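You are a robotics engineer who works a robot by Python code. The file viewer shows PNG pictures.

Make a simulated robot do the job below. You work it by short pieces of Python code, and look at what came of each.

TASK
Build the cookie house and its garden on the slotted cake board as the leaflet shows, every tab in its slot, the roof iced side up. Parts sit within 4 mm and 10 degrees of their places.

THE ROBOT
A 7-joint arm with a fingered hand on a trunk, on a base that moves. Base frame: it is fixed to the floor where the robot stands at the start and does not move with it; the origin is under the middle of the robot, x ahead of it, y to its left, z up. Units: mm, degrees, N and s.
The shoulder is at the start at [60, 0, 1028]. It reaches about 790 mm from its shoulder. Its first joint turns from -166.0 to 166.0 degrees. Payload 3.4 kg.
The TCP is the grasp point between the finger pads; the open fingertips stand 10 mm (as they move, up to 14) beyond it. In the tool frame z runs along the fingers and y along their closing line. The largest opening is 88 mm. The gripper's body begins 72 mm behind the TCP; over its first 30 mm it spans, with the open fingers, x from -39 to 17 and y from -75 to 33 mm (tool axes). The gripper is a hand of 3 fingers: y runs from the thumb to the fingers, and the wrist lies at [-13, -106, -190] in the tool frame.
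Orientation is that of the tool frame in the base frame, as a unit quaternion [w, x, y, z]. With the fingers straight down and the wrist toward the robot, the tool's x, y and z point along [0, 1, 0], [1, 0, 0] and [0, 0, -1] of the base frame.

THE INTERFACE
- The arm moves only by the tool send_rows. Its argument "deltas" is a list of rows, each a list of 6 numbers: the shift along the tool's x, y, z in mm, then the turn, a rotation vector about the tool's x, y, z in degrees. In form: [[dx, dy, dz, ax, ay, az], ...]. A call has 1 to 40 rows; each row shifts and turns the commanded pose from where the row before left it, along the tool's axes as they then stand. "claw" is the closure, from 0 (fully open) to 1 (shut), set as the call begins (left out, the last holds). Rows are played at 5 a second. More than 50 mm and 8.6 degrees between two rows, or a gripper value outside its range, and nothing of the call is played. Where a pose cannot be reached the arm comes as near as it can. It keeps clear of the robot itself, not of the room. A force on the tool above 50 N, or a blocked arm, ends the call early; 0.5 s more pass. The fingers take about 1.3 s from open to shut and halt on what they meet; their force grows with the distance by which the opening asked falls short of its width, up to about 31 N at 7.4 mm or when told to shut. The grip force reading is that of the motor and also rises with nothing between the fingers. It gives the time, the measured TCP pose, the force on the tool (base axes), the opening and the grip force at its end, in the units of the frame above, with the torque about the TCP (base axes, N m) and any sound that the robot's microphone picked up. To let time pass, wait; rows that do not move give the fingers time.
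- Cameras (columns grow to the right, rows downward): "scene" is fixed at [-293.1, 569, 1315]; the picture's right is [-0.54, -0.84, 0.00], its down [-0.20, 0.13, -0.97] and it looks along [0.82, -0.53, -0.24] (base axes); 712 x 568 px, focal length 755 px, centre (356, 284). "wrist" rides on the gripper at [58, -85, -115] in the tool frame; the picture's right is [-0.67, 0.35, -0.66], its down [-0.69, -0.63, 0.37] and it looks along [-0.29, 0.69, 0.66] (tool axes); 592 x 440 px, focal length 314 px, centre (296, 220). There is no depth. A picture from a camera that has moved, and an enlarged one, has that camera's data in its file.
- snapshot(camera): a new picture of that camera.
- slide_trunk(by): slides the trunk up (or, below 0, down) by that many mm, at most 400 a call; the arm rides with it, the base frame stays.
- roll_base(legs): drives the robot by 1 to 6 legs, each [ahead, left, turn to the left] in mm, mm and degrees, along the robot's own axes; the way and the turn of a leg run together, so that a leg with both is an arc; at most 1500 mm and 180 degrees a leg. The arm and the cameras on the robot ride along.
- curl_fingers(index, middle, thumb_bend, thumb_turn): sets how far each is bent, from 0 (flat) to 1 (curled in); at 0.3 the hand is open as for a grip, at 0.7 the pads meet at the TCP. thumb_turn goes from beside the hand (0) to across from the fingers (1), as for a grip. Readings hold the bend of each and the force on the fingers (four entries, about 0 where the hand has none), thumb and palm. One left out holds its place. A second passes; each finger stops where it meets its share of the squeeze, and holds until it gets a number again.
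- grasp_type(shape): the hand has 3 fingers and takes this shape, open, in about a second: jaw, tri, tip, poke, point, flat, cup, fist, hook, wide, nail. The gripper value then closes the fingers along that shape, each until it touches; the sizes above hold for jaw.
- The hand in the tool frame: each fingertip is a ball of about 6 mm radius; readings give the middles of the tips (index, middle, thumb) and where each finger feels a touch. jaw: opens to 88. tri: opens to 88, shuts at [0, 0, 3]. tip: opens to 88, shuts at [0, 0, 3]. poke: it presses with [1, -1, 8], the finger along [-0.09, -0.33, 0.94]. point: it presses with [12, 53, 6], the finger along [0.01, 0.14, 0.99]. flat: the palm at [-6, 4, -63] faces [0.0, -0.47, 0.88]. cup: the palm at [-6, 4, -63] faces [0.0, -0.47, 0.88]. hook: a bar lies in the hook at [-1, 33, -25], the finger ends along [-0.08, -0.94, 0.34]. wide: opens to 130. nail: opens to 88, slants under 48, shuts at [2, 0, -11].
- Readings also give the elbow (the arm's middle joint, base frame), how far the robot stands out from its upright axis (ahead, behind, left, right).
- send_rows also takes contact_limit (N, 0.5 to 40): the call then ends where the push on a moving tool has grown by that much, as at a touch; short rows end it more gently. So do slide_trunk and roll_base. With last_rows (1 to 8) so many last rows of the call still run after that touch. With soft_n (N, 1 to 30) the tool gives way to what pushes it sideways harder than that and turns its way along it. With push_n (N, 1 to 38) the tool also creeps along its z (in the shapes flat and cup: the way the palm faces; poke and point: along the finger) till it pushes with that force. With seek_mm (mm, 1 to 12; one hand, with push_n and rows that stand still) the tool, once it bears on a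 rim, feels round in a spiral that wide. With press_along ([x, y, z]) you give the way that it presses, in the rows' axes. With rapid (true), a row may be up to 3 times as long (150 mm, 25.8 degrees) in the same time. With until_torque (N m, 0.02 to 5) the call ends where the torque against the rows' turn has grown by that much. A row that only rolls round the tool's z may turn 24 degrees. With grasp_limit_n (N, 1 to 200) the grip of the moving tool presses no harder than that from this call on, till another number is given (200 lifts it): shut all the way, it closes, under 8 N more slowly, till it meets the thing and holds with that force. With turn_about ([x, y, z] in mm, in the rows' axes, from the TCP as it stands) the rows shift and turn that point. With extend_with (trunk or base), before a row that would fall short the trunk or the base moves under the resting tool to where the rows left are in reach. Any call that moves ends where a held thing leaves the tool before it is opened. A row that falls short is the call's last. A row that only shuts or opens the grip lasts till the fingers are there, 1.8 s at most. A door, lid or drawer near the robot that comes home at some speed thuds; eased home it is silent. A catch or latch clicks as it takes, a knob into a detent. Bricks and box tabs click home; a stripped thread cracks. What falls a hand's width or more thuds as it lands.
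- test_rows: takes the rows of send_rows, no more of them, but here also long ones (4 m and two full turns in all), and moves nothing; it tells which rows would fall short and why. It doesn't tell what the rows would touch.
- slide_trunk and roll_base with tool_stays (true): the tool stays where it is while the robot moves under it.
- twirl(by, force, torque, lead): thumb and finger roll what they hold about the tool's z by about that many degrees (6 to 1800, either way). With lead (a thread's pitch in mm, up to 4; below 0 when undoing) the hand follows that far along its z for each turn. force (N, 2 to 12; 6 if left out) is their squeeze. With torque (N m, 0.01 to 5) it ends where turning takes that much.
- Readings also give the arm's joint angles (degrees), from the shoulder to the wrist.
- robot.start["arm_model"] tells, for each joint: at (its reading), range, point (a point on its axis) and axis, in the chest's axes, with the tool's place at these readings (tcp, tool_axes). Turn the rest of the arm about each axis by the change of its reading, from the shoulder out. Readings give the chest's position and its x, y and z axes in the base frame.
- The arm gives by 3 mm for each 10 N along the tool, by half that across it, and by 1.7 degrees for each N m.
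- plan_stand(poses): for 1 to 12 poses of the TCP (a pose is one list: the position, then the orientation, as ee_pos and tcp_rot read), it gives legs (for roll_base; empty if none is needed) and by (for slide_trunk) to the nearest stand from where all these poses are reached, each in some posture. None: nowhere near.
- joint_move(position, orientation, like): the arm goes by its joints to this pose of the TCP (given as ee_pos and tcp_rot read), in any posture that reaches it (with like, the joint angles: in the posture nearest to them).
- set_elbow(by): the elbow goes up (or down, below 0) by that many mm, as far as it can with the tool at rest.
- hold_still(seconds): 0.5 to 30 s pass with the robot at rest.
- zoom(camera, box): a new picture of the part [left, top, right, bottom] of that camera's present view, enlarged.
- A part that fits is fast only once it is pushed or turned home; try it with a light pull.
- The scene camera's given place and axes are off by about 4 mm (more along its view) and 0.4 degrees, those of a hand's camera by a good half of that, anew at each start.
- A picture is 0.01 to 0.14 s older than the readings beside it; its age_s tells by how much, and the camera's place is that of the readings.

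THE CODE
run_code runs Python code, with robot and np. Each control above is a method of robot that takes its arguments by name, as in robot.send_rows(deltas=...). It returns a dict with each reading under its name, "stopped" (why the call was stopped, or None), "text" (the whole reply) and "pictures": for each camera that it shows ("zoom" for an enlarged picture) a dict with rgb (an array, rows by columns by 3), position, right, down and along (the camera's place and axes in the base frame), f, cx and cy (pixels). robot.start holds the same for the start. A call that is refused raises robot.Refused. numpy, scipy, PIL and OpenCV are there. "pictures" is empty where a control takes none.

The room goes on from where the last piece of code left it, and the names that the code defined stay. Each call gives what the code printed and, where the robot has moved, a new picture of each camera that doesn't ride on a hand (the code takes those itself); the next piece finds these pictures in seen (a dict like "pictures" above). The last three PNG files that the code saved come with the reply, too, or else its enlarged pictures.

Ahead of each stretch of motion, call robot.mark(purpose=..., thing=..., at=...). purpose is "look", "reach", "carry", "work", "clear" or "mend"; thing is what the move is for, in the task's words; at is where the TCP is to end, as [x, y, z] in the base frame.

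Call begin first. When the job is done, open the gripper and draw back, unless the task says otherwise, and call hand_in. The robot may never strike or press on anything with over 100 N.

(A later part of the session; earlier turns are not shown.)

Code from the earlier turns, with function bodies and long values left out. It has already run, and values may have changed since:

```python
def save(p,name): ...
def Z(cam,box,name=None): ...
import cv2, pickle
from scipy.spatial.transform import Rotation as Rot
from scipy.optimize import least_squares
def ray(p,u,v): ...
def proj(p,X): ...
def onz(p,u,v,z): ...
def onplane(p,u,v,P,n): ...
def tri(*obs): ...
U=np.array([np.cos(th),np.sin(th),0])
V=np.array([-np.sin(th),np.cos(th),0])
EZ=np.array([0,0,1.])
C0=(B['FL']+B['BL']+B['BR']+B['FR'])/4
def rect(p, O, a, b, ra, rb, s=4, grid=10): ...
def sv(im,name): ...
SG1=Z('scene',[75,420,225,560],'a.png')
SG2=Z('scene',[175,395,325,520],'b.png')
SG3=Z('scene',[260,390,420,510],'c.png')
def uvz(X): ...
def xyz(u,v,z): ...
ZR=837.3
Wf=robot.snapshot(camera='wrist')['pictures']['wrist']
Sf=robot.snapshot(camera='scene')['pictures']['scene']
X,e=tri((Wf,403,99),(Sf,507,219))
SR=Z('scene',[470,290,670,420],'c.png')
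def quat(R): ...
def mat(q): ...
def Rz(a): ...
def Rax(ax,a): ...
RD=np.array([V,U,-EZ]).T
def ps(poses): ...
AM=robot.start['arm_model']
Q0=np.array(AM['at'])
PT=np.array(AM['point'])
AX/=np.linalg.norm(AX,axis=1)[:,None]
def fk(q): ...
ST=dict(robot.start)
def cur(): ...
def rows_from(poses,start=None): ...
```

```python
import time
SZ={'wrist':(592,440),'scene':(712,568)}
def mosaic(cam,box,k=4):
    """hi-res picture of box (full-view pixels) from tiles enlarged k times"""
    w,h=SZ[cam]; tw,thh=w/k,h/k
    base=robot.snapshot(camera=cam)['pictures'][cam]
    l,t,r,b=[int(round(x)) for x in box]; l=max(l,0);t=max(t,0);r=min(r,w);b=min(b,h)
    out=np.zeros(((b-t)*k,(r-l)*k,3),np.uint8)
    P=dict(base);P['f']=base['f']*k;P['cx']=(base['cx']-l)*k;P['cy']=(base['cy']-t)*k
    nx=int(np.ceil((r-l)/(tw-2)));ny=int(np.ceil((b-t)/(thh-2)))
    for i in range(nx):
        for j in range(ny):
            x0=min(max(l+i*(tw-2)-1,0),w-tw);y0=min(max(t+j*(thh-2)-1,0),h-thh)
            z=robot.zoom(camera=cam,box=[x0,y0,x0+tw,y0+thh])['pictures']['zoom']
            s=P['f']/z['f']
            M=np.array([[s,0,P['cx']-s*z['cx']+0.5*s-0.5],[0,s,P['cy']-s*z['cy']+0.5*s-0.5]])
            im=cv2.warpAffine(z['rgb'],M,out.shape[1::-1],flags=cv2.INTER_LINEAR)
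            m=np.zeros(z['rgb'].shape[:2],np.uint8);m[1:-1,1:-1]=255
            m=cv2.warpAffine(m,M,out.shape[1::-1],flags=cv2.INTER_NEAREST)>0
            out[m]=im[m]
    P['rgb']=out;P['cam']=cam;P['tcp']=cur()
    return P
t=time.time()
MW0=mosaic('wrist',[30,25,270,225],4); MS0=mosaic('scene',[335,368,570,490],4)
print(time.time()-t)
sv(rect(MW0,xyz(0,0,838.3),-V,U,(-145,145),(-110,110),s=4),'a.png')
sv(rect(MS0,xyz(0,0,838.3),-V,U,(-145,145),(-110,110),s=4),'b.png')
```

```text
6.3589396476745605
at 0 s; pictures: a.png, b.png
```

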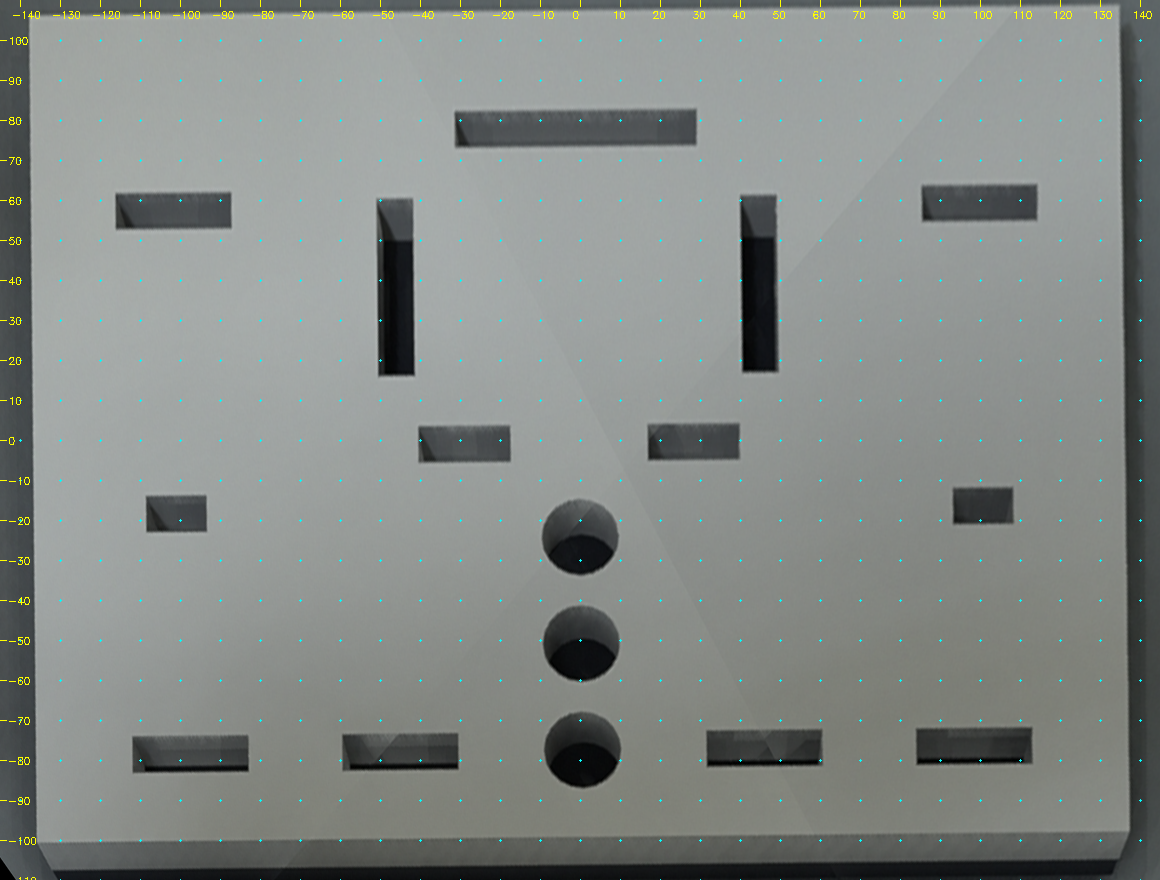

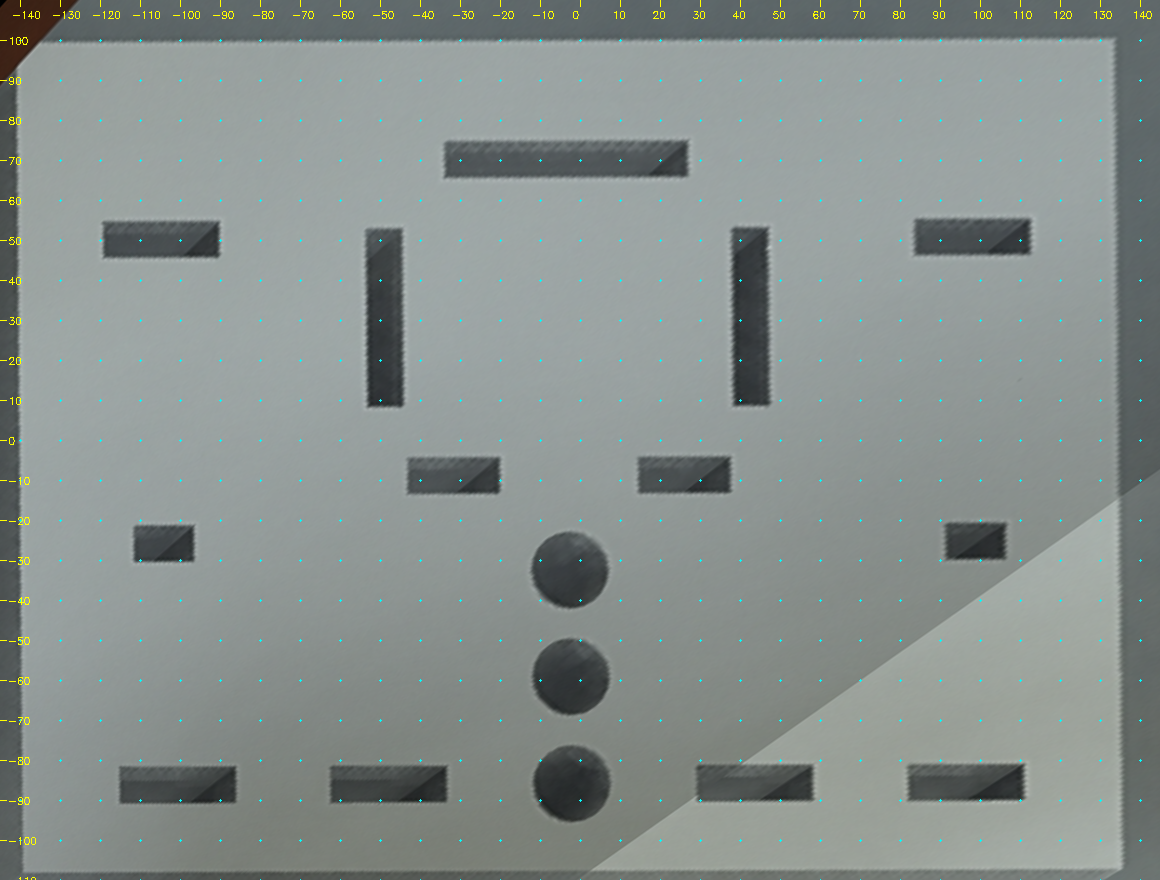

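```python
from scipy.ndimage import map_coordinates, gaussian_filter
def mosaic(cam,box,k=4):
    w,h=SZ[cam]; tw,thh=w/k,h/k
    base=robot.snapshot(camera=cam)['pictures'][cam]
    l,t,r,b=[int(round(x)) for x in box]; l=max(l,0);t=max(t,0);r=min(r,w);b=min(b,h)
    out=np.zeros(((b-t)*k,(r-l)*k,3),np.uint8)
    P=dict(base);P['f']=base['f']*k;P['cx']=(base['cx']-l)*k;P['cy']=(base['cy']-t)*k
    nx=int(np.ceil((r-l)/(tw-3)));ny=int(np.ceil((b-t)/(thh-3)))
    for i in range(nx):
        for j in range(ny):
            x0=min(max(l+i*(tw-3)-1,0),w-tw);y0=min(max(t+j*(thh-3)-1,0),h-thh)
            z=robot.zoom(camera=cam,box=[x0,y0,x0+tw,y0+thh])['pictures']['zoom']
            s=P['f']/z['f']
            g=base['rgb'][int(y0):int(y0+thh),int(x0):int(x0+tw)].reshape(-1,3).mean(0)/z['rgb'].reshape(-1,3).mean(0)
            zi=np.clip(z['rgb']*g,0,255).astype(np.uint8)
            M=np.array([[s,0,P['cx']-s*z['cx']+0.5*s-0.5],[0,s,P['cy']-s*z['cy']+0.5*s-0.5]])
            im=cv2.warpAffine(zi,M,out.shape[1::-1],flags=cv2.INTER_LINEAR,borderMode=cv2.BORDER_REPLICATE)
            m=np.zeros(z['rgb'].shape[:2],np.uint8);m[2:-2,2:-2]=255
            m=cv2.warpAffine(m,M,out.shape[1::-1],flags=cv2.INTER_NEAREST)>0
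            out[m]=im[m]
    P['rgb']=out;P['cam']=cam;P['tcp']=cur()
    return P
def smooth(P):
    if 'sm' not in P: P['sm']=cv2.GaussianBlur(P['rgb'].astype(np.float32),(0,0),1.0)
    return P['sm']
def samples(segs,step=2.0,margin=0.8):
    idx=[];ts=[]
    for i,(a,b) in enumerate(segs):
        L=np.linalg.norm(b-a); m=min(margin,L/2); n=max(1,int((L-2*m)/step)+1)
        for t in (np.linspace(m/L,1-m/L,n) if n>1 else [0.5]): idx.append(i);ts.append(t)
    return np.array(idx),np.array(ts)
def find_edges(P,segs,idx,ts,rng,thr=2.0,pol=0,mask=None):
    im=smooth(P);H,W=im.shape[:2]
    A=segs[idx,0];Bb=segs[idx,1];X=A+(Bb-A)*ts[:,None]
    x=proj(P,X);d=proj(P,X+(Bb-A)*1e-3)-x;d/=np.linalg.norm(d,axis=1)[:,None];n=np.stack([-d[:,1],d[:,0]],1)
    s=np.arange(-rng-1,rng+1.01,0.5)
    prof=0
    for o in (-1.5,0,1.5):
        G=x[:,None]+s[None,:,None]*n[:,None]+o*d[:,None]
        prof=prof+np.stack([map_coordinates(im[...,c],[G[...,1]-.5,G[...,0]-.5],order=1,mode='nearest') for c in range(3)],-1)/3
    g3=prof[:,2:]-prof[:,:-2];s2=s[1:-1]
    g=np.linalg.norm(g3,axis=-1)
    if np.any(pol):
        pl=np.broadcast_to(pol,(len(segs),))[idx]
        g=np.where((g3.sum(-1)*pl[:,None]>=0),g,0)
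    gw=g*(1-0.5*(s2/(rng+1))**2)
    k=np.clip(gw[:,1:-1].argmax(1)+1,1,len(s2)-2);r=np.arange(len(k))
    a,b,c=g[r,k-1],g[r,k],g[r,k+1]
    off=s2[k]+0.5*np.clip(0.5*(a-c)/np.minimum(a-2*b+c,-1e-6),-1,1)
    ok=(b>thr)&(b>=a)&(b>=c)&(x[:,0]>rng+3)&(x[:,0]<W-rng-3)&(x[:,1]>rng+3)&(x[:,1]<H-rng-3)&((X-P['position'])@P['along']>20)
    if mask is not None: ok&=~mask[np.clip(x[:,1].astype(int),0,H-1),np.clip(x[:,0].astype(int),0,W-1)]
    return x+off[:,None]*n,n,ok
def fit(views,x0,rngs=(12,6,3),prior=None,step=2.0,thr=2.0,verbose=True):
    """views: list of dict(P=pic or fn(x), segs=fn(x), pol, mask)"""
    x=np.array(x0,float)
    gp=lambda v,x: v['P'](x) if callable(v['P']) else v['P']
    for rng in rngs:
        obs=[]
        for v in views:
            S=v['segs'](x);idx,ts=samples(S,step,v.get('margin',0.8));P=gp(v,x)
            e,n,ok=find_edges(P,S,idx,ts,rng,thr,v.get('pol',0),v.get('mask'))
            if v.get('vis') is not None: ok&=v['vis'](S[idx,0]+(S[idx,1]-S[idx,0])*ts[:,None],P)
            obs.append((idx[ok],ts[ok],e[ok],n[ok]))
        def res(x):
            out=[]
            for v,(idx,ts,e,n) in zip(views,obs):
                S=v['segs'](x);X=S[idx,0]+(S[idx,1]-S[idx,0])*ts[:,None]
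                out.append(((proj(gp(v,x),X)-e)*n).sum(1))
            return out
        fs=max(0.5,rng/5)
        def rr(x):
            r=np.concatenate(res(x)); r=np.sign(r)*fs*np.sqrt(np.log1p((r/fs)**2))
            return np.concatenate([r,prior(x)]) if prior else r
        sol=least_squares(rr,x,x_scale=1.0,diff_step=None);x=sol.x
    if verbose: print('  fit n,med|r|,inl:',[(len(r),round(float(np.median(abs(r))),2) if len(r) else 0,int((abs(r)<1).sum())) for r in res(x)])
    fit.obs=obs
    try: fit.sd=np.sqrt(np.diag(np.linalg.inv(sol.jac.T@sol.jac)))*0.7
    except Exception: fit.sd=None
    return x
def draw(P,segs,name=None,col=(0,255,0),im=None,crop=None,scale=1):
    im=(P['rgb'] if im is None else im).copy()
    for a,b in segs:
        pa,pb=proj(P,a)-.5,proj(P,b)-.5
        if max(abs(pa).max(),abs(pb).max())<2e4: cv2.line(im,tuple((pa*16).astype(int)),tuple((pb*16).astype(int)),col,1,cv2.LINE_AA,4)
    if name:
        o=im if crop is None else im[max(crop[1],0):crop[3],max(crop[0],0):crop[2]]
        if scale!=1:o=cv2.resize(o,None,fx=scale,fy=scale,interpolation=cv2.INTER_AREA if scale<1 else cv2.INTER_CUBIC)
        sv(o,name)
    return im
def loop(pts): pts=np.array(pts,float); return [(pts[i],pts[(i+1)%len(pts)]) for i in range(len(pts))]
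def rct(u,v,lu,lv,z=0): return loop([(u-lu/2,v-lv/2,z),(u+lu/2,v-lv/2,z),(u+lu/2,v+lv/2,z),(u-lu/2,v+lv/2,z)])
BN=['a','b','w','ub','lb','us','vs','ls','ud','vd','ld','ut','vt','lt','uf','vf','lf','ue','ve1','ve2','le','h1','h2','h3','hr']
BP=dict(a=103.3,b=136.6,w=9.1,ub=73.5,lb=60.4,us=34,vs=45.5,ls=44.4,ud=-5,vd=28.7,ld=23,ut=54,vt=100.7,lt=28.8,uf=-22,vf=100.8,lf=15,ue=-82,ve1=45.5,ve2=98,le=28.8,h1=-28.7,h2=-55.3,h3=-82,hr=9.5)
def board_local(b):
    S=[]
    S+=rct(b['ub'],0,b['w'],b['lb'])
    for s in (1,-1):
        S+=rct(b['us'],s*b['vs'],b['ls'],b['w'])+rct(b['ud'],s*b['vd'],b['w'],b['ld'])+rct(b['ut'],s*b['vt'],b['w'],b['lt'])+rct(b['uf'],s*b['vf'],b['w'],b['lf'])+rct(b['ue'],s*b['ve1'],b['w'],b['le'])+rct(b['ue'],s*b['ve2'],b['w'],b['le'])
    for h in ('h1','h2','h3'):
        S+=loop([(b[h]+b['hr']*np.cos(t),b['hr']*np.sin(t),0) for t in np.arange(24)*np.pi/12])
    S+=rct(0,0,2*b['a'],2*b['b'])[::-1]
    S=np.array(S); S[-4:]=S[-4:,::-1]
    return S
def T6(x,R0=np.eye(3),p0=np.zeros(3)): return np.array(p0)+x[:3],Rot.from_rotvec(np.radians(x[3:6])).as_matrix()@R0
def tf(T,S): return np.asarray(S)@T[1].T+T[0]
MW0=mosaic('wrist',[30,25,270,225],4); MS0=mosaic('scene',[335,368,570,490],4)
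RB0=np.array([U,V,EZ]).T
def bpar(x): d=dict(zip(BN,x)); return d
x0=np.r_[xyz(4.5,0.7,838.3)-C0,0,0,0.55,xyz(-3.7,2.8,838.3)-C0,0,0,0.2,[BP[k] for k in BN]]
vw=[dict(P=MW0,segs=lambda x:tf(T6(x[:6],RB0,C0),board_local(bpar(x[12:]))),pol=1),dict(P=MS0,segs=lambda x:tf(T6(x[6:12],RB0,C0),board_local(bpar(x[12:]))),pol=1)]
xb=fit(vw,x0,(8,4,2),prior=lambda x:np.r_[(x[13]-136.6)*100])
print(xb[:12]);print({k:round(v,2) for k,v in bpar(xb[12:]).items()})
draw(MW0,vw[0]['segs'](xb),'a.png');draw(MS0,vw[1]['segs'](xb),'b.png');
```

```text
fit n,med|r|,inl: [(1031, 0.06, 1031), (1024, 0.04, 1024)]
[ 4.51  1.25 -0.54  0.    0.28  0.63 -7.9   5.32  1.93 -0.07  0.2   0.13]
{'a': np.float64(103.9), 'b': np.float64(136.6), 'w': np.float64(9.03), 'ub': np.float64(74.15), 'lb': np.float64(60.46), 'us': np.float64(34.62), 'vs': np.float64(45.51), 'ls': np.float64(44.53), 'ud': np.float64(-4.98), 'vd': np.float64(28.68), 'ld': np.float64(22.96), 'ut': np.float64(54.37), 'vt': np.float64(100.91), 'lt': np.float64(28.92), 'uf': np.float64(-21.78), 'vf': np.float64(100.91), 'lf': np.float64(15.06), 'ue': np.float64(-82.08), 've1': np.float64(45.52), 've2': np.float64(97.95), 'le': np.float64(28.94), 'h1': np.float64(-28.66), 'h2': np.float64(-55.36), 'h3': np.float64(-82.05), 'hr': np.float64(9.54)}
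at 0 s; pictures: a.png, b.png
```

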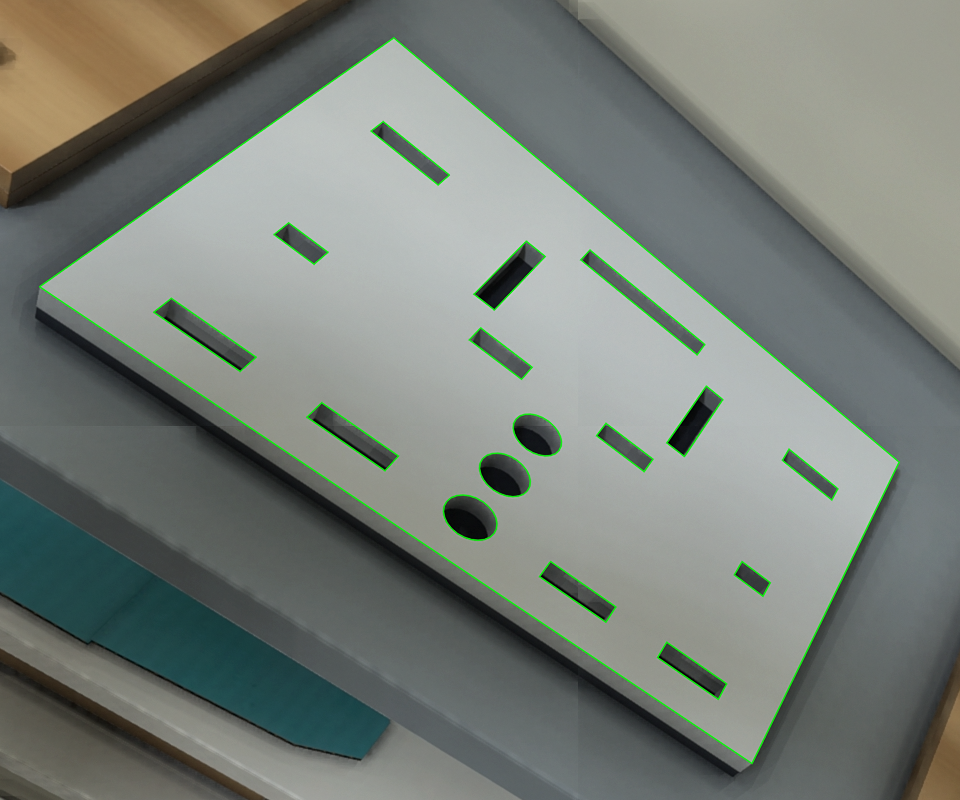

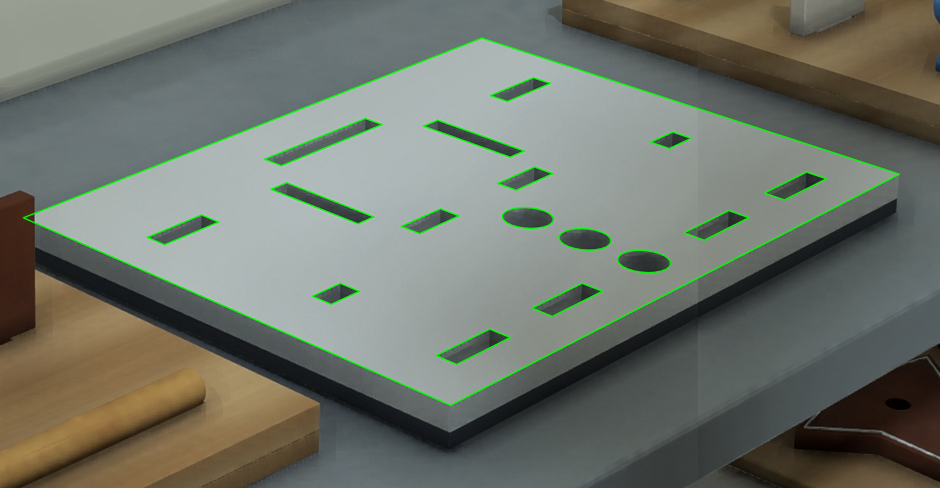

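```python
from matplotlib.path import Path as MPath
```

```text
Traceback (most recent call last):
  File "code14", line 1, in <module>
    from matplotlib.path import Path as MPath
ModuleNotFoundError: No module named 'matplotlib'
at 0 s; pictures: none, as the robot has not moved
```

```python
BP=bpar(xb[12:]); BL=board_local(BP)
def inpoly(pts,poly):
    x,y=pts[:,0][:,None],pts[:,1][:,None];a=poly;b=np.roll(poly,-1,0)
    c=((a[:,1]>y)!=(b[:,1]>y))&(x<(b[:,0]-a[:,0])*(y-a[:,1])/(b[:,1]-a[:,1]+1e-12)+a[:,0])
    return c.sum(1)%2==1
def prism_edges(polys,t,cam_local,allb=False):
    """polys: outer (ccw in (Y,Z)) and holes (cw). returns list of keys of the edges to be seen"""
    keys=[];sx=-1 if cam_local[0]<0 else 1
    for pi,poly in enumerate(polys):
        n=len(poly);f=[]
        for i in range(n):
            a,b=poly[i],poly[(i+1)%n];nn=np.array([b[1]-a[1],-(b[0]-a[0])])
            f.append(nn@(cam_local[1:]-a)/np.linalg.norm(nn)/np.linalg.norm(cam_local-np.r_[0,a]))
        for i in range(n):
            if f[i]>0.08 or f[i]<0: keys.append((pi,i,sx,(i+1)%n,sx))
            if f[i]>0: keys.append((pi,i,-sx,(i+1)%n,-sx))
            if (f[i]>0)!=(f[i-1]>0): keys.append((pi,i,-1,i,1))
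    return keys
def keys2segs(keys,polys,t):
    return np.array([[[s1*t/2,*polys[pi][i]],[s2*t/2,*polys[pi][j]]] for pi,i,s1,j,s2 in keys])
def occluded(X,cam,T,polys,t,eps=0.25):
    Xl=(X-T[0])@T[1];cl=(cam-T[0])@T[1];d=cl-Xl;L=np.linalg.norm(d,axis=1);oc=np.zeros(len(X),bool)
    for xx in np.linspace(-t/2+eps,t/2-eps,9):
        s=(xx-Xl[:,0])/d[:,0];Q=(Xl+s[:,None]*d)[:,1:]
        ins=inpoly(Q,polys[0])
        for h in polys[1:]: ins&=~inpoly(Q,h)
        oc|=ins&(s*L>0.6)&(s<1)
    return oc
def ccw(p):
    p=np.array(p,float);A=(p[:,0]*np.roll(p[:,1],-1)-p[:,1]*np.roll(p[:,0],-1)).sum();return p if A>0 else p[::-1]
def mirror(h): return ccw(list(h)+[(-y,z) for y,z in h[::-1] if abs(y)>1e-9])
GP=dict(hw=49.5,he=51.3,sl=40.,s0=31.5,s1=47.5,tl=14.5,ch=2.0,t=8.0,td=9.,dw=13.3,dh=35.)
def gable(g,door=False,tabs=True):
    c,s=np.cos(np.radians(g['sl'])),np.sin(np.radians(g['sl']));hp=g['he']+g['hw']*s/c
    sp=lambda a,n:(a*c+n*s,hp-a*s+n*c)
    up=[(g['hw'],0),(g['hw'],g['he']),sp(g['s1'],0),sp(g['s1'],g['tl']-g['ch']),sp(g['s1']-g['ch']*.6,g['tl']),sp(g['s0']+g['ch']*.6,g['tl']),sp(g['s0'],g['tl']-g['ch']),sp(g['s0'],0),(0,hp)]
    td=g['td']
    if door: lo=[(g['dw'],g['dh']),(g['dw'],0),(17.7,0),(17.7,-td+2),(19,-td),(38.4,-td),(39.7,-td+2),(39.7,0)] if tabs else [(g['dw'],g['dh']),(g['dw'],0)]
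    else: lo=[(28.4,-td),(29.7,-td+2),(29.7,0)] if tabs else []
    return [mirror(lo+up)]
def recam(P,Tm,Tt):
    """camera such that the object measured at Tm lies at Tt"""
    R=Tt[1]@Tm[1].T;Q=dict(P);Q['position']=R@(P['position']-Tm[0])+Tt[0]
    for k in('right','down','along'):Q[k]=R@P[k]
    return Q
TB=(C0+xb[:3],Rz(11.4)); TS=T6(xb[6:12],RB0,C0)
C0=TB[0].copy();U=TB[1][:,0].copy();V=TB[1][:,1].copy();RB0=TB[1].copy();RD=np.array([V,U,-EZ]).T
def smos(box,k=4): return recam(mosaic('scene',box,k),TS,TB)
MSL=smos([80,395,395,560])
def partview(P,Tf,polyf,tf_,x0,occl=(),zmin=None,mask=None,minlen=2.5):
    T=Tf(x0);Pp=P(x0) if callable(P) else P
    pl=polyf(x0);keys=prism_edges(pl,tf_(x0),(Pp['position']-T[0])@T[1])
    S=keys2segs(keys,pl,tf_(x0));keys=[k for k,s in zip(keys,S) if np.linalg.norm(s[1]-s[0])>minlen]
    def vis(X,Pq):
        ok=~occluded(X,Pq['position'],T,pl,tf_(x0))
        for o in occl: ok&=~occluded(X,Pq['position'],*o)
        if zmin is not None: ok&=X[:,2]>zmin
        return ok
    return dict(P=P,segs=lambda x:tf(Tf(x),keys2segs(keys,polyf(x),tf_(x))),vis=vis,mask=mask)
for nm,a in [('g1 peak',(SG1,268,55)),('g2 peak',(SG2,210,46))]:
    P=recam(a[0],TS,TB); print(nm,uvz(onz(P,a[1],a[2],C0[2]+92.5)))
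for nm,p,a in [('g1 bl',SG1,(133,402)),('r1 bl',SG1,(249,552)),('r1 br',SG1,(623,391)),('r2 bl',SG2,(239,536)),('r2 br',SG2,(584,387)),('w bl',SG3,(202,352)),('w br',SG3,(372,283)),('g2',SG2,(215,354)),('rod l',SG3,(290,491)),('rod r',SG3,(562,368))]:
    print(nm,uvz(onz(recam(p,TS,TB),*a,C0[2])))
print(C0)
```

```text
g1 peak [101.76 477.48 930.47]
g2 peak [100.52 353.61 930.47]
g1 bl [103.27 525.99 837.97]
r1 bl [ 11.79 536.96 837.97]
r1 br [ 10.45 421.49 837.97]
r2 bl [  9.92 410.08 837.97]
r2 br [  8.77 294.97 837.97]
w bl [ 35.32 263.95 837.97]
w br [ 33.62 196.05 837.97]
g2 [ 97.65 358.86 837.97]
rod l [-44.35 299.19 837.97]
rod r [-46.76 193.72 837.97]
[ 545.01 -142.96  837.97]
at 0 s; pictures: 047_zoom.png, 048_zoom.png, 049_zoom.png
```

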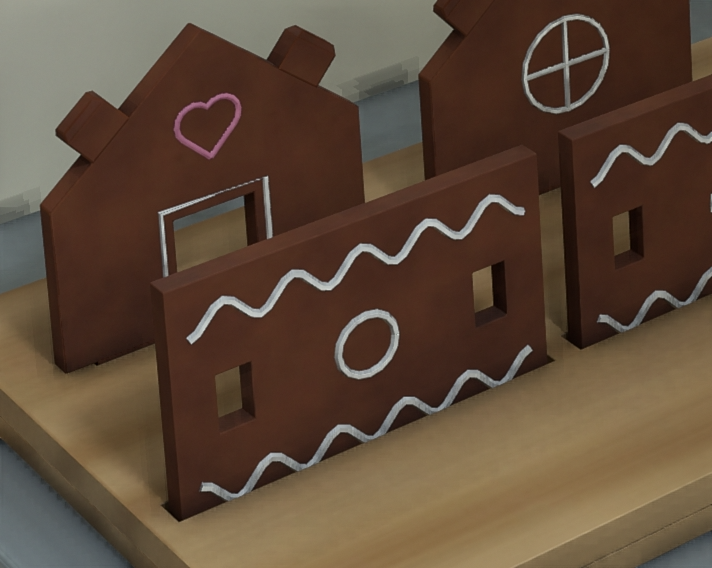

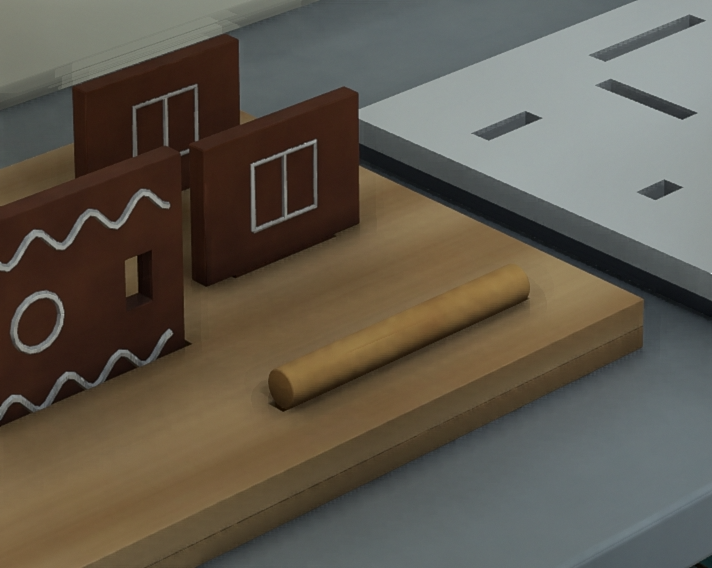

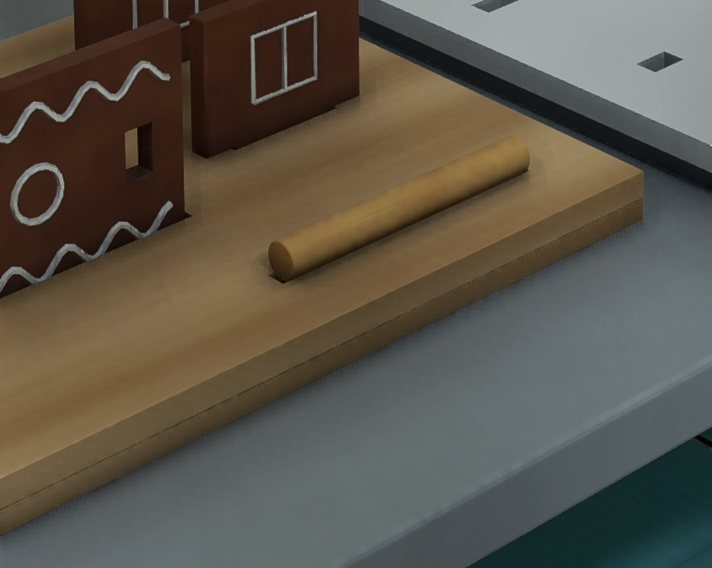

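```python
from scipy.spatial.transform import Slerp
LOG=[]
def upd(r):
    for k,v in r.items():
        if k not in('pictures',): ST[k]=v
    LOG.append({k:v for k,v in r.items() if k!='pictures'})
    return r
def show(r=None):
    r=r or ST
    p,R=cur();F=np.array(r['ft_force'])
    print('t',r['clock'],'stop:',r['stopped'],'| uvz',uvz(p),'F(uvz)',RB0.T@F,'Tq',RB0.T@np.array(r['ft_torque']),'w',r['width'],'gf',r['grasp_force'],'q',np.round(r['joint angles']), {k:v for k,v in r.items() if 'sound' in k})
def plan(wps,start=None,vmax=42,wmax=7.5,acc=0.3,blend=40,vend=None):
    """smooth timed poses through waypoints [(p,R[,blend])]"""
    p0,R0=start or cur();ps_=[np.array(p0)]+[np.array(w[0],float) for w in wps];Rs=[R0]+[w[1] for w in wps]
    bl=[0]+[(w[2] if len(w)>2 else blend) for w in wps];n=len(ps_)
    Rr=Rot.from_matrix(np.array(Rs));sl=Slerp(np.arange(n),Rr)
    L=[max(np.linalg.norm(ps_[i+1]-ps_[i]),np.degrees((Rr[i].inv()*Rr[i+1]).magnitude())*1.5,1e-6) for i in range(n-1)]
    P=[ps_[0]];S=[0.]
    def lin(s): i=min(int(s),n-2); return ps_[i]+(ps_[i+1]-ps_[i])*(s-i)
    s_prev=0
    for i in range(1,n):
        if i<n-1:
            a=min(bl[i]/L[i-1],0.5 if i>1 else 0.8);b=min(bl[i]/L[i],0.5 if i<n-2 else 0.8)
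        else:a=b=0
        for s in np.linspace(s_prev,i-a,40)[1:]:P.append(lin(s));S.append(s)
        if i<n-1:
            A,Cc=lin(i-a),lin(i+b)
            for t in np.linspace(0,1,30)[1:]:
                P.append((1-t)**2*A+2*t*(1-t)*ps_[i]+t*t*Cc);S.append((1-t)**2*(i-a)+2*t*(1-t)*i+t*t*(i+b))
            s_prev=i+b
    P=np.array(P);S=np.clip(np.array(S),0,n-1);RR=sl(S)
    dl=np.linalg.norm(np.diff(P,axis=0),axis=1);da=np.degrees((RR[:-1].inv()*RR[1:]).magnitude())
    c=np.maximum(np.maximum(dl/vmax,da/wmax),1e-9)
    # speed limit in bends
    D=np.diff(P,axis=0)/c[:,None];k=np.linalg.norm(np.diff(D,axis=0),axis=1)/((c[1:]+c[:-1])/2)
    vl=np.r_[0,np.clip(np.sqrt(acc*42/np.maximum(k,1e-9)),0.15,1),0]
    a_=acc*42/vmax if vmax<42 else acc
    a_=min(a_,0.6)
    for i in range(len(c)): vl[i+1]=min(vl[i+1],np.sqrt(vl[i]**2+2*a_*c[i]))
    for i in range(len(c)-1,-1,-1): vl[i]=min(vl[i],np.sqrt(vl[i+1]**2+2*a_*c[i]))
    tt=np.r_[0,np.cumsum(2*c/np.maximum(vl[1:]+vl[:-1],1e-6))];N=max(1,int(np.ceil(tt[-1])))
    ts=np.linspace(0,tt[-1],N+1)[1:]
    Pq=np.stack([np.interp(ts,tt,P[:,j]) for j in range(3)],1);Rq=sl(np.clip(np.interp(ts,tt,S),0,n-1)).as_matrix()
    return list(zip(Pq,Rq))
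def go(wps,claw=None,test=True,quiet=False,pk={},hold=0,**kw):
    poses=plan(wps,**pk);rows=rows_from(poses)+[[0.]*6]*hold
    if test and len(rows)<=40:
        t=robot.test_rows(deltas=rows)['text']
        if 'every row is in reach' not in t: print(t); raise RuntimeError('not in reach')
    if claw is not None: kw['claw']=float(claw)
    while rows:
        r=upd(robot.send_rows(deltas=rows[:40],**kw));rows=rows[40:]
        if r['stopped']:break
    p,R=cur()
    if not quiet:
        show();print('   rows',len(poses),'err',RB0.T@(p-poses[-1][0]),np.degrees(Rot.from_matrix(R@poses[-1][1].T).as_rotvec())@RB0)
    return r
def mark(pur,thing,at): robot.mark(purpose=pur,thing=thing,at=[round(float(a),1) for a in at])
RL=Rz(-0.6)@RD
mark('reach','window gable',xyz(104,353,912))
r=go([(xyz(-40,290,1020),RL,120),(xyz(104,353,955),RL)],claw=0.6)
print(r['text'])
M1=mosaic('wrist',[0,0,592,440],3); sv(cv2.resize(M1['rgb'],None,fx=2/3,fy=2/3,interpolation=cv2.INTER_AREA),'a.png')
```

```text
t 5.2 stop: None | uvz [107.52 354.19 955.3 ] F(uvz) [-0.08  0.12 -0.6 ] Tq [-0.02 -0.02  0.  ] w 34.0 gf 0.1 q [ -3.  33.  30.  82. -41.  37.  40.] {}
   rows 20 err [3.52 1.19 0.3 ] [ 0.02  0.16 -0.09]
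clock: 5.2
ee_pos: [580.4, 225.5, 955.3]
tcp_rot: [-0.001, 0.638, 0.77, -0.001]
ft_force: [-0.1, 0.1, -0.6]
ft_torque: [-0.02, -0.02, 0.0]
width: 34.0
grasp_force: 0.1
shape: jaw
bend: [0.54, 0.54, 0.55, 1.0]
finger forces: [0.0, 0.0, 0.1, 0.0, 0.0, 0.0]
fingertips: [[4.9, 22.6, 4.9], [-9.1, 22.2, 2.7], [-1.3, -23.5, 1.8]]
joint angles: [-3.4, 33.4, 29.6, 82.4, -41.3, 36.7, 39.8]
elbow: [227.2, 28.1, 1230.9]
joints allow a turn about the tool's z of: [70.0, -80.0]
trunk travel left (down, up): [-501.0, 89.0]
robot x, y, heading: [3.0, -1.3, 0.2]
stands out: [636.0, 245.0, 282.0, 236.0]
chest position: [0.2, 0.4, 1027.5]
chest axes: [[1.0, 0.0, 0.0001], [0.0, 1.0, -0.0008], [-0.0001, 0.0008, 1.0]]
at 5 s; pictures: scene, a.png
```

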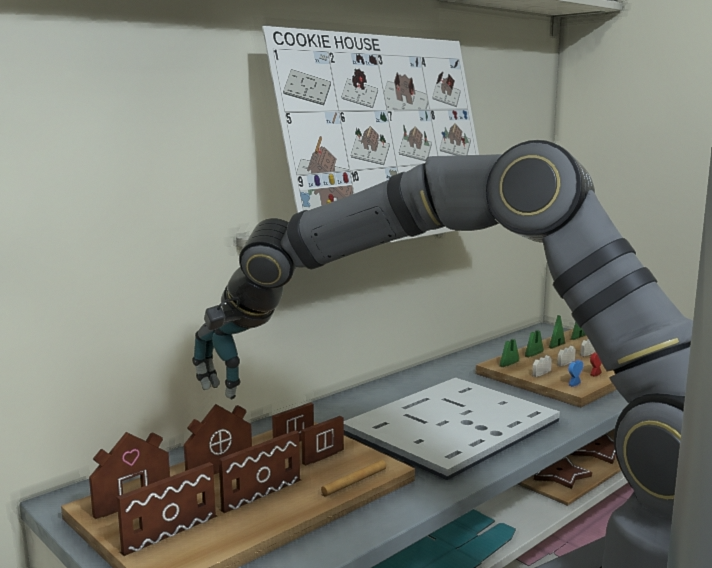

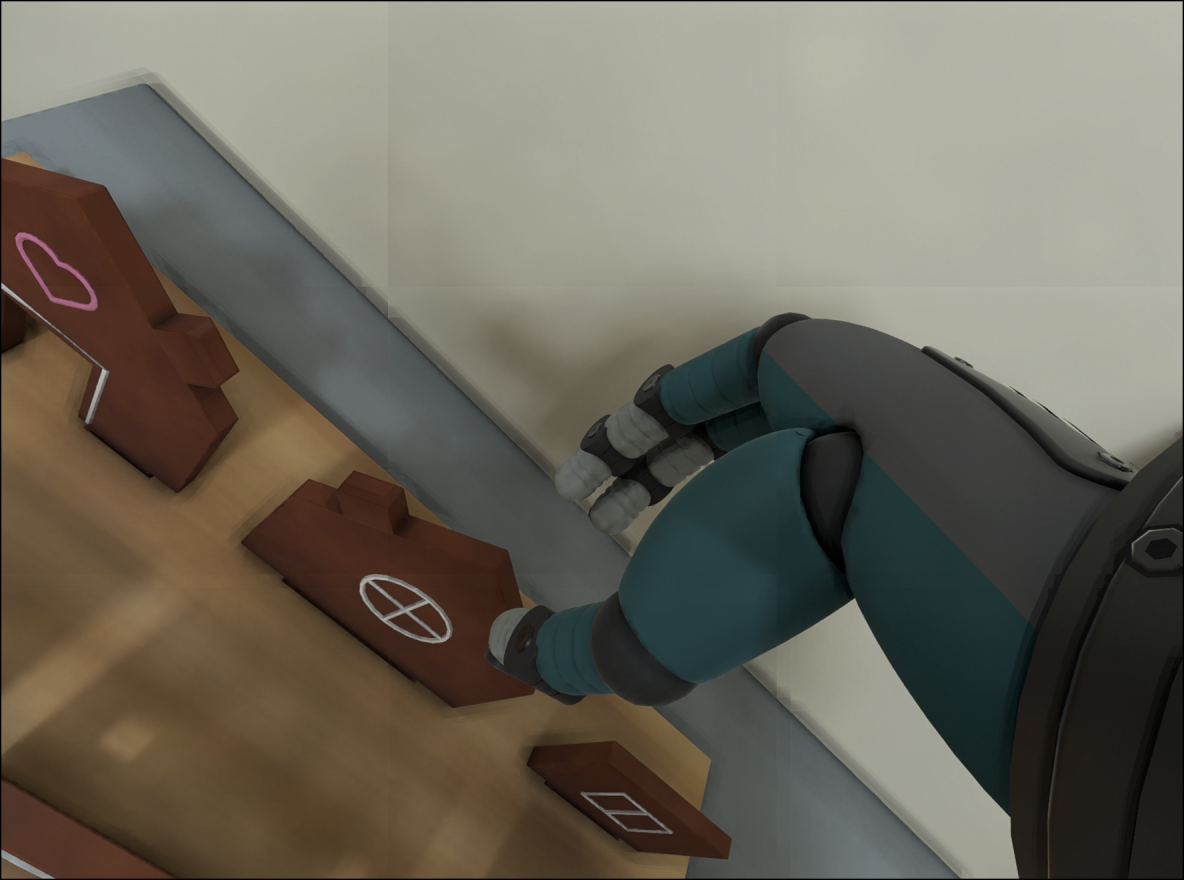

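```python
def handmask(P):
    im=P['rgb'].astype(int);r,g,b=im[...,0],im[...,1],im[...,2]
    m=((g>r+14)&(b>r+14)&(abs(g-b)<0.22*g+3)&(r<0.72*g)).astype(np.uint8)
    m=cv2.morphologyEx(m,cv2.MORPH_OPEN,np.ones((5,5),np.uint8))
    k=P['f']/314.4
    m=cv2.dilate(m,np.ones((int(5*k)|1,)*2,np.uint8))
    p,R=P['tcp']
    for t in P.get('tips',ST['fingertips']):
        for back,rad in((0,8),(8,10),(16,11),(24,12)):
            X=p+R@(np.array(t)+[0,np.sign(t[1])*back*0.4,-back]);c=proj(P,X);z=(X-P['position'])@P['along']
            cv2.circle(m,(int(c[0]),int(c[1])),int(rad*P['f']/z),1,-1)
    return m>0
def wmos(box=(0,60,400,440),k=4):
    P=mosaic('wrist',box,k);P['tips']=[list(t) for t in ST['fingertips']];P['mask']=handmask(P);P['q']=list(ST['joint angles']);return P
M1=wmos()
GN=['hw','he','sl','s0','s1','tl','ch','t']
gp=lambda x:dict(GP,**dict(zip(GN,x)))
RK=Rz(-0.6)@RB0
x0=np.r_[np.zeros(6),[GP[k] for k in GN]]
v=partview(M1,lambda x:T6(x,RK,xyz(104,353,838)),lambda x:gable(gp(x[6:]),tabs=False),lambda x:x[13],x0,mask=M1['mask'])
im=draw(M1,v['segs'](x0))
p,R=cur()
for t in ST['fingertips']:
    X=p+R@np.array(t);c=proj(M1,X);z=(X-M1['position'])@M1['along'];cv2.circle(im,(int(c[0]),int(c[1])),int(6*M1['f']/z),(255,0,0),1)
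sv(im[600:1300,400:1400],'a.png')
```

```text
at 5 s; pictures: a.png
```

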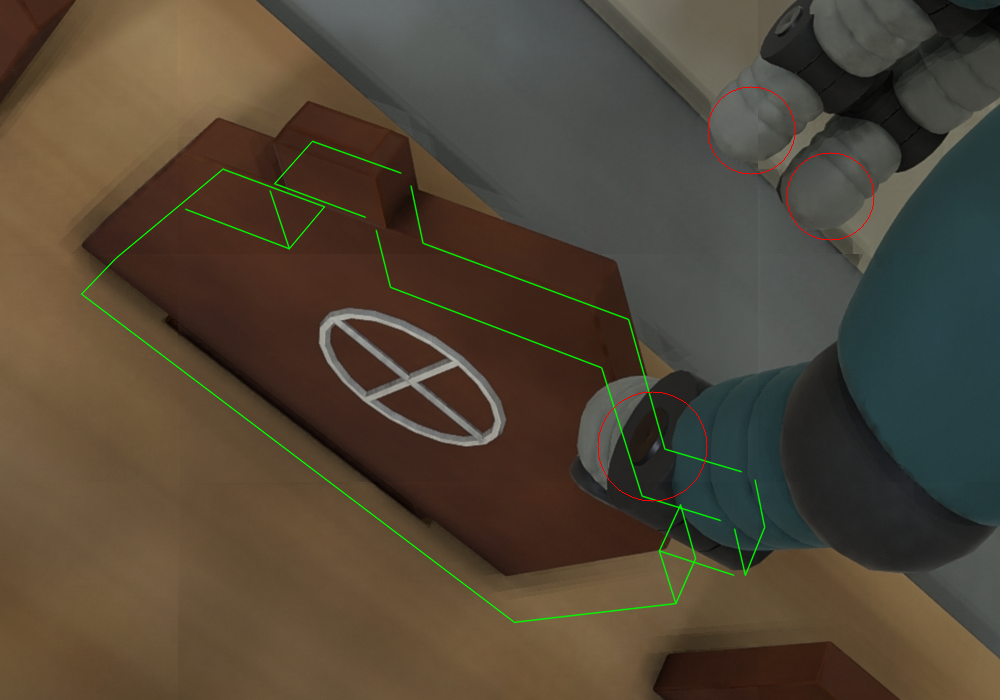

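```python
def pnp(P,Tf,pairs,x0=np.zeros(6),w=None):
    L=np.array([a for a,b in pairs],float);px=np.array([b for a,b in pairs],float)
    s=least_squares(lambda x:np.r_[(proj(P,tf(Tf(x),L))-px).ravel(),x[3:6]*(3 if w is None else w)],x0);print('  pnp',s.x,np.abs(s.fun).max());return s.x
Tg2=lambda x:T6(x,RK,xyz(104,353,838))
xa=pnp(M1,Tg2,[((-4,49.5,0),(483,845)),((-4,-49.5,0),(907,1175)),((4,49.5,51.3),(619,718)),((4,0,92.8),(1016,862))])
x0=np.r_[xa,[GP[k] for k in GN]]
v=partview(M1,Tg2,lambda x:gable(gp(x[6:]),tabs=False),lambda x:x[13],x0,mask=M1['mask'])
x1=fit([v],x0,(10,5,3),prior=lambda x:np.r_[(x[6]-49.5)*100,(x[6:]-x0[6:])*0.5],thr=1.0)
print(x1,fit.sd,uvz(Tg2(x1)[0]))
sv(draw(M1,v['segs'](x1))[600:1300,400:1400],'a.png')
# scene view
Tg1=lambda x:T6(x,RK,xyz(107,477,838))
x0s=np.r_[np.zeros(6),x1[6:]]
v2=partview(MSL,Tg2,lambda x:gable(gp(x[6:]),tabs=False),lambda x:x[13],x0s,zmin=872)
x2=fit([v2],x0s,(10,5,3),prior=lambda x:np.r_[(x[6]-49.5)*100,(x[6:]-x0[6:])*0.5,x[3:6]*3,x[2]*3],thr=1.0)
print(x2,uvz(Tg2(x2)[0]))
sv(draw(MSL,v2['segs'](x2)),'b.png')
```

```text
pnp [ 5.49  6.55 -1.27  0.11 -0.27 -0.08] 0.9875303400859821
  fit n,med|r|,inl: [(166, 0.17, 155)]
[ 4.91  6.77 -0.86  0.15  0.11 -0.13 49.5  51.08 40.12 30.96 46.98 14.85  1.98  7.81] [0.09 0.03 0.26 0.05 0.13 0.05 0.01 0.31 0.14 0.07 0.09 0.13 1.4  0.04] [110.16 358.66 837.14]
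  fit n,med|r|,inl: [(13, 0.1, 13)]
[ 3.56 -1.56 -0.01  0.08 -0.01  0.01 49.5  50.95 39.75 31.5  48.05 14.5   2.    7.8 ] [107.18 350.77 837.99]
at 5 s; pictures: a.png, b.png
```

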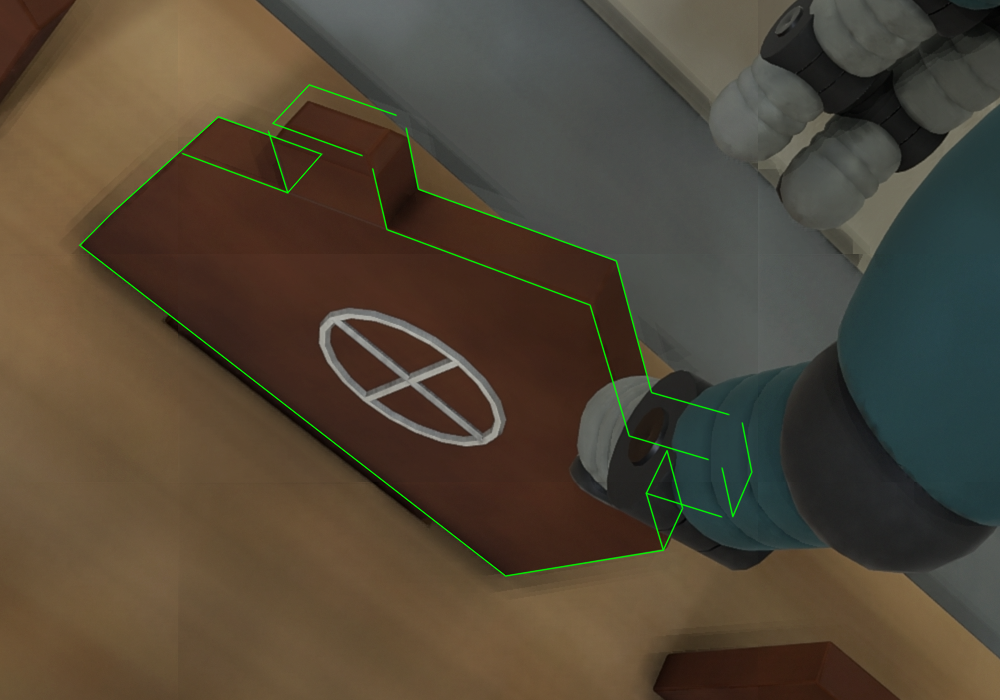

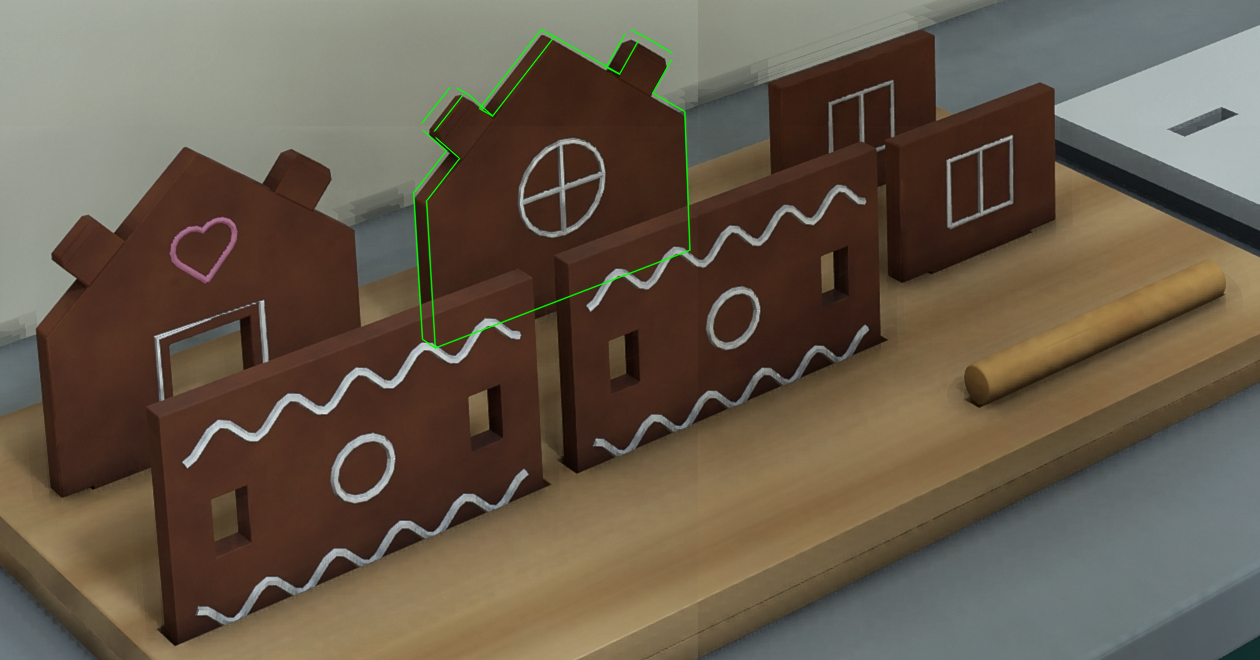

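```python
r=go([(xyz(111.3,359.3,940),RL,10),(xyz(111.3,359.3,912),RL)],pk=dict(vmax=15))
M2=wmos()
Tg2w=Tg2(x1)
v=partview(M2,Tg2,lambda x:gable(gp(x[6:]),tabs=False),lambda x:x[13],x1,mask=M2['mask'])
sv(draw(M2,v['segs'](x1))[400:1400,400:1500],'a.png')
```

```text
t 6.6 stop: None | uvz [111.03 356.95 912.9 ] F(uvz) [ 0.27 -0.16  0.2 ] Tq [ 0.04 -0.03 -0.03] w 34.0 gf 0.0 q [ -6.  38.  27.  84. -48.  32.  46.] {}
   rows 5 err [-0.27 -2.35  0.9 ] [ 0.02  0.16 -0.09]
at 7 s; pictures: scene, a.png
```

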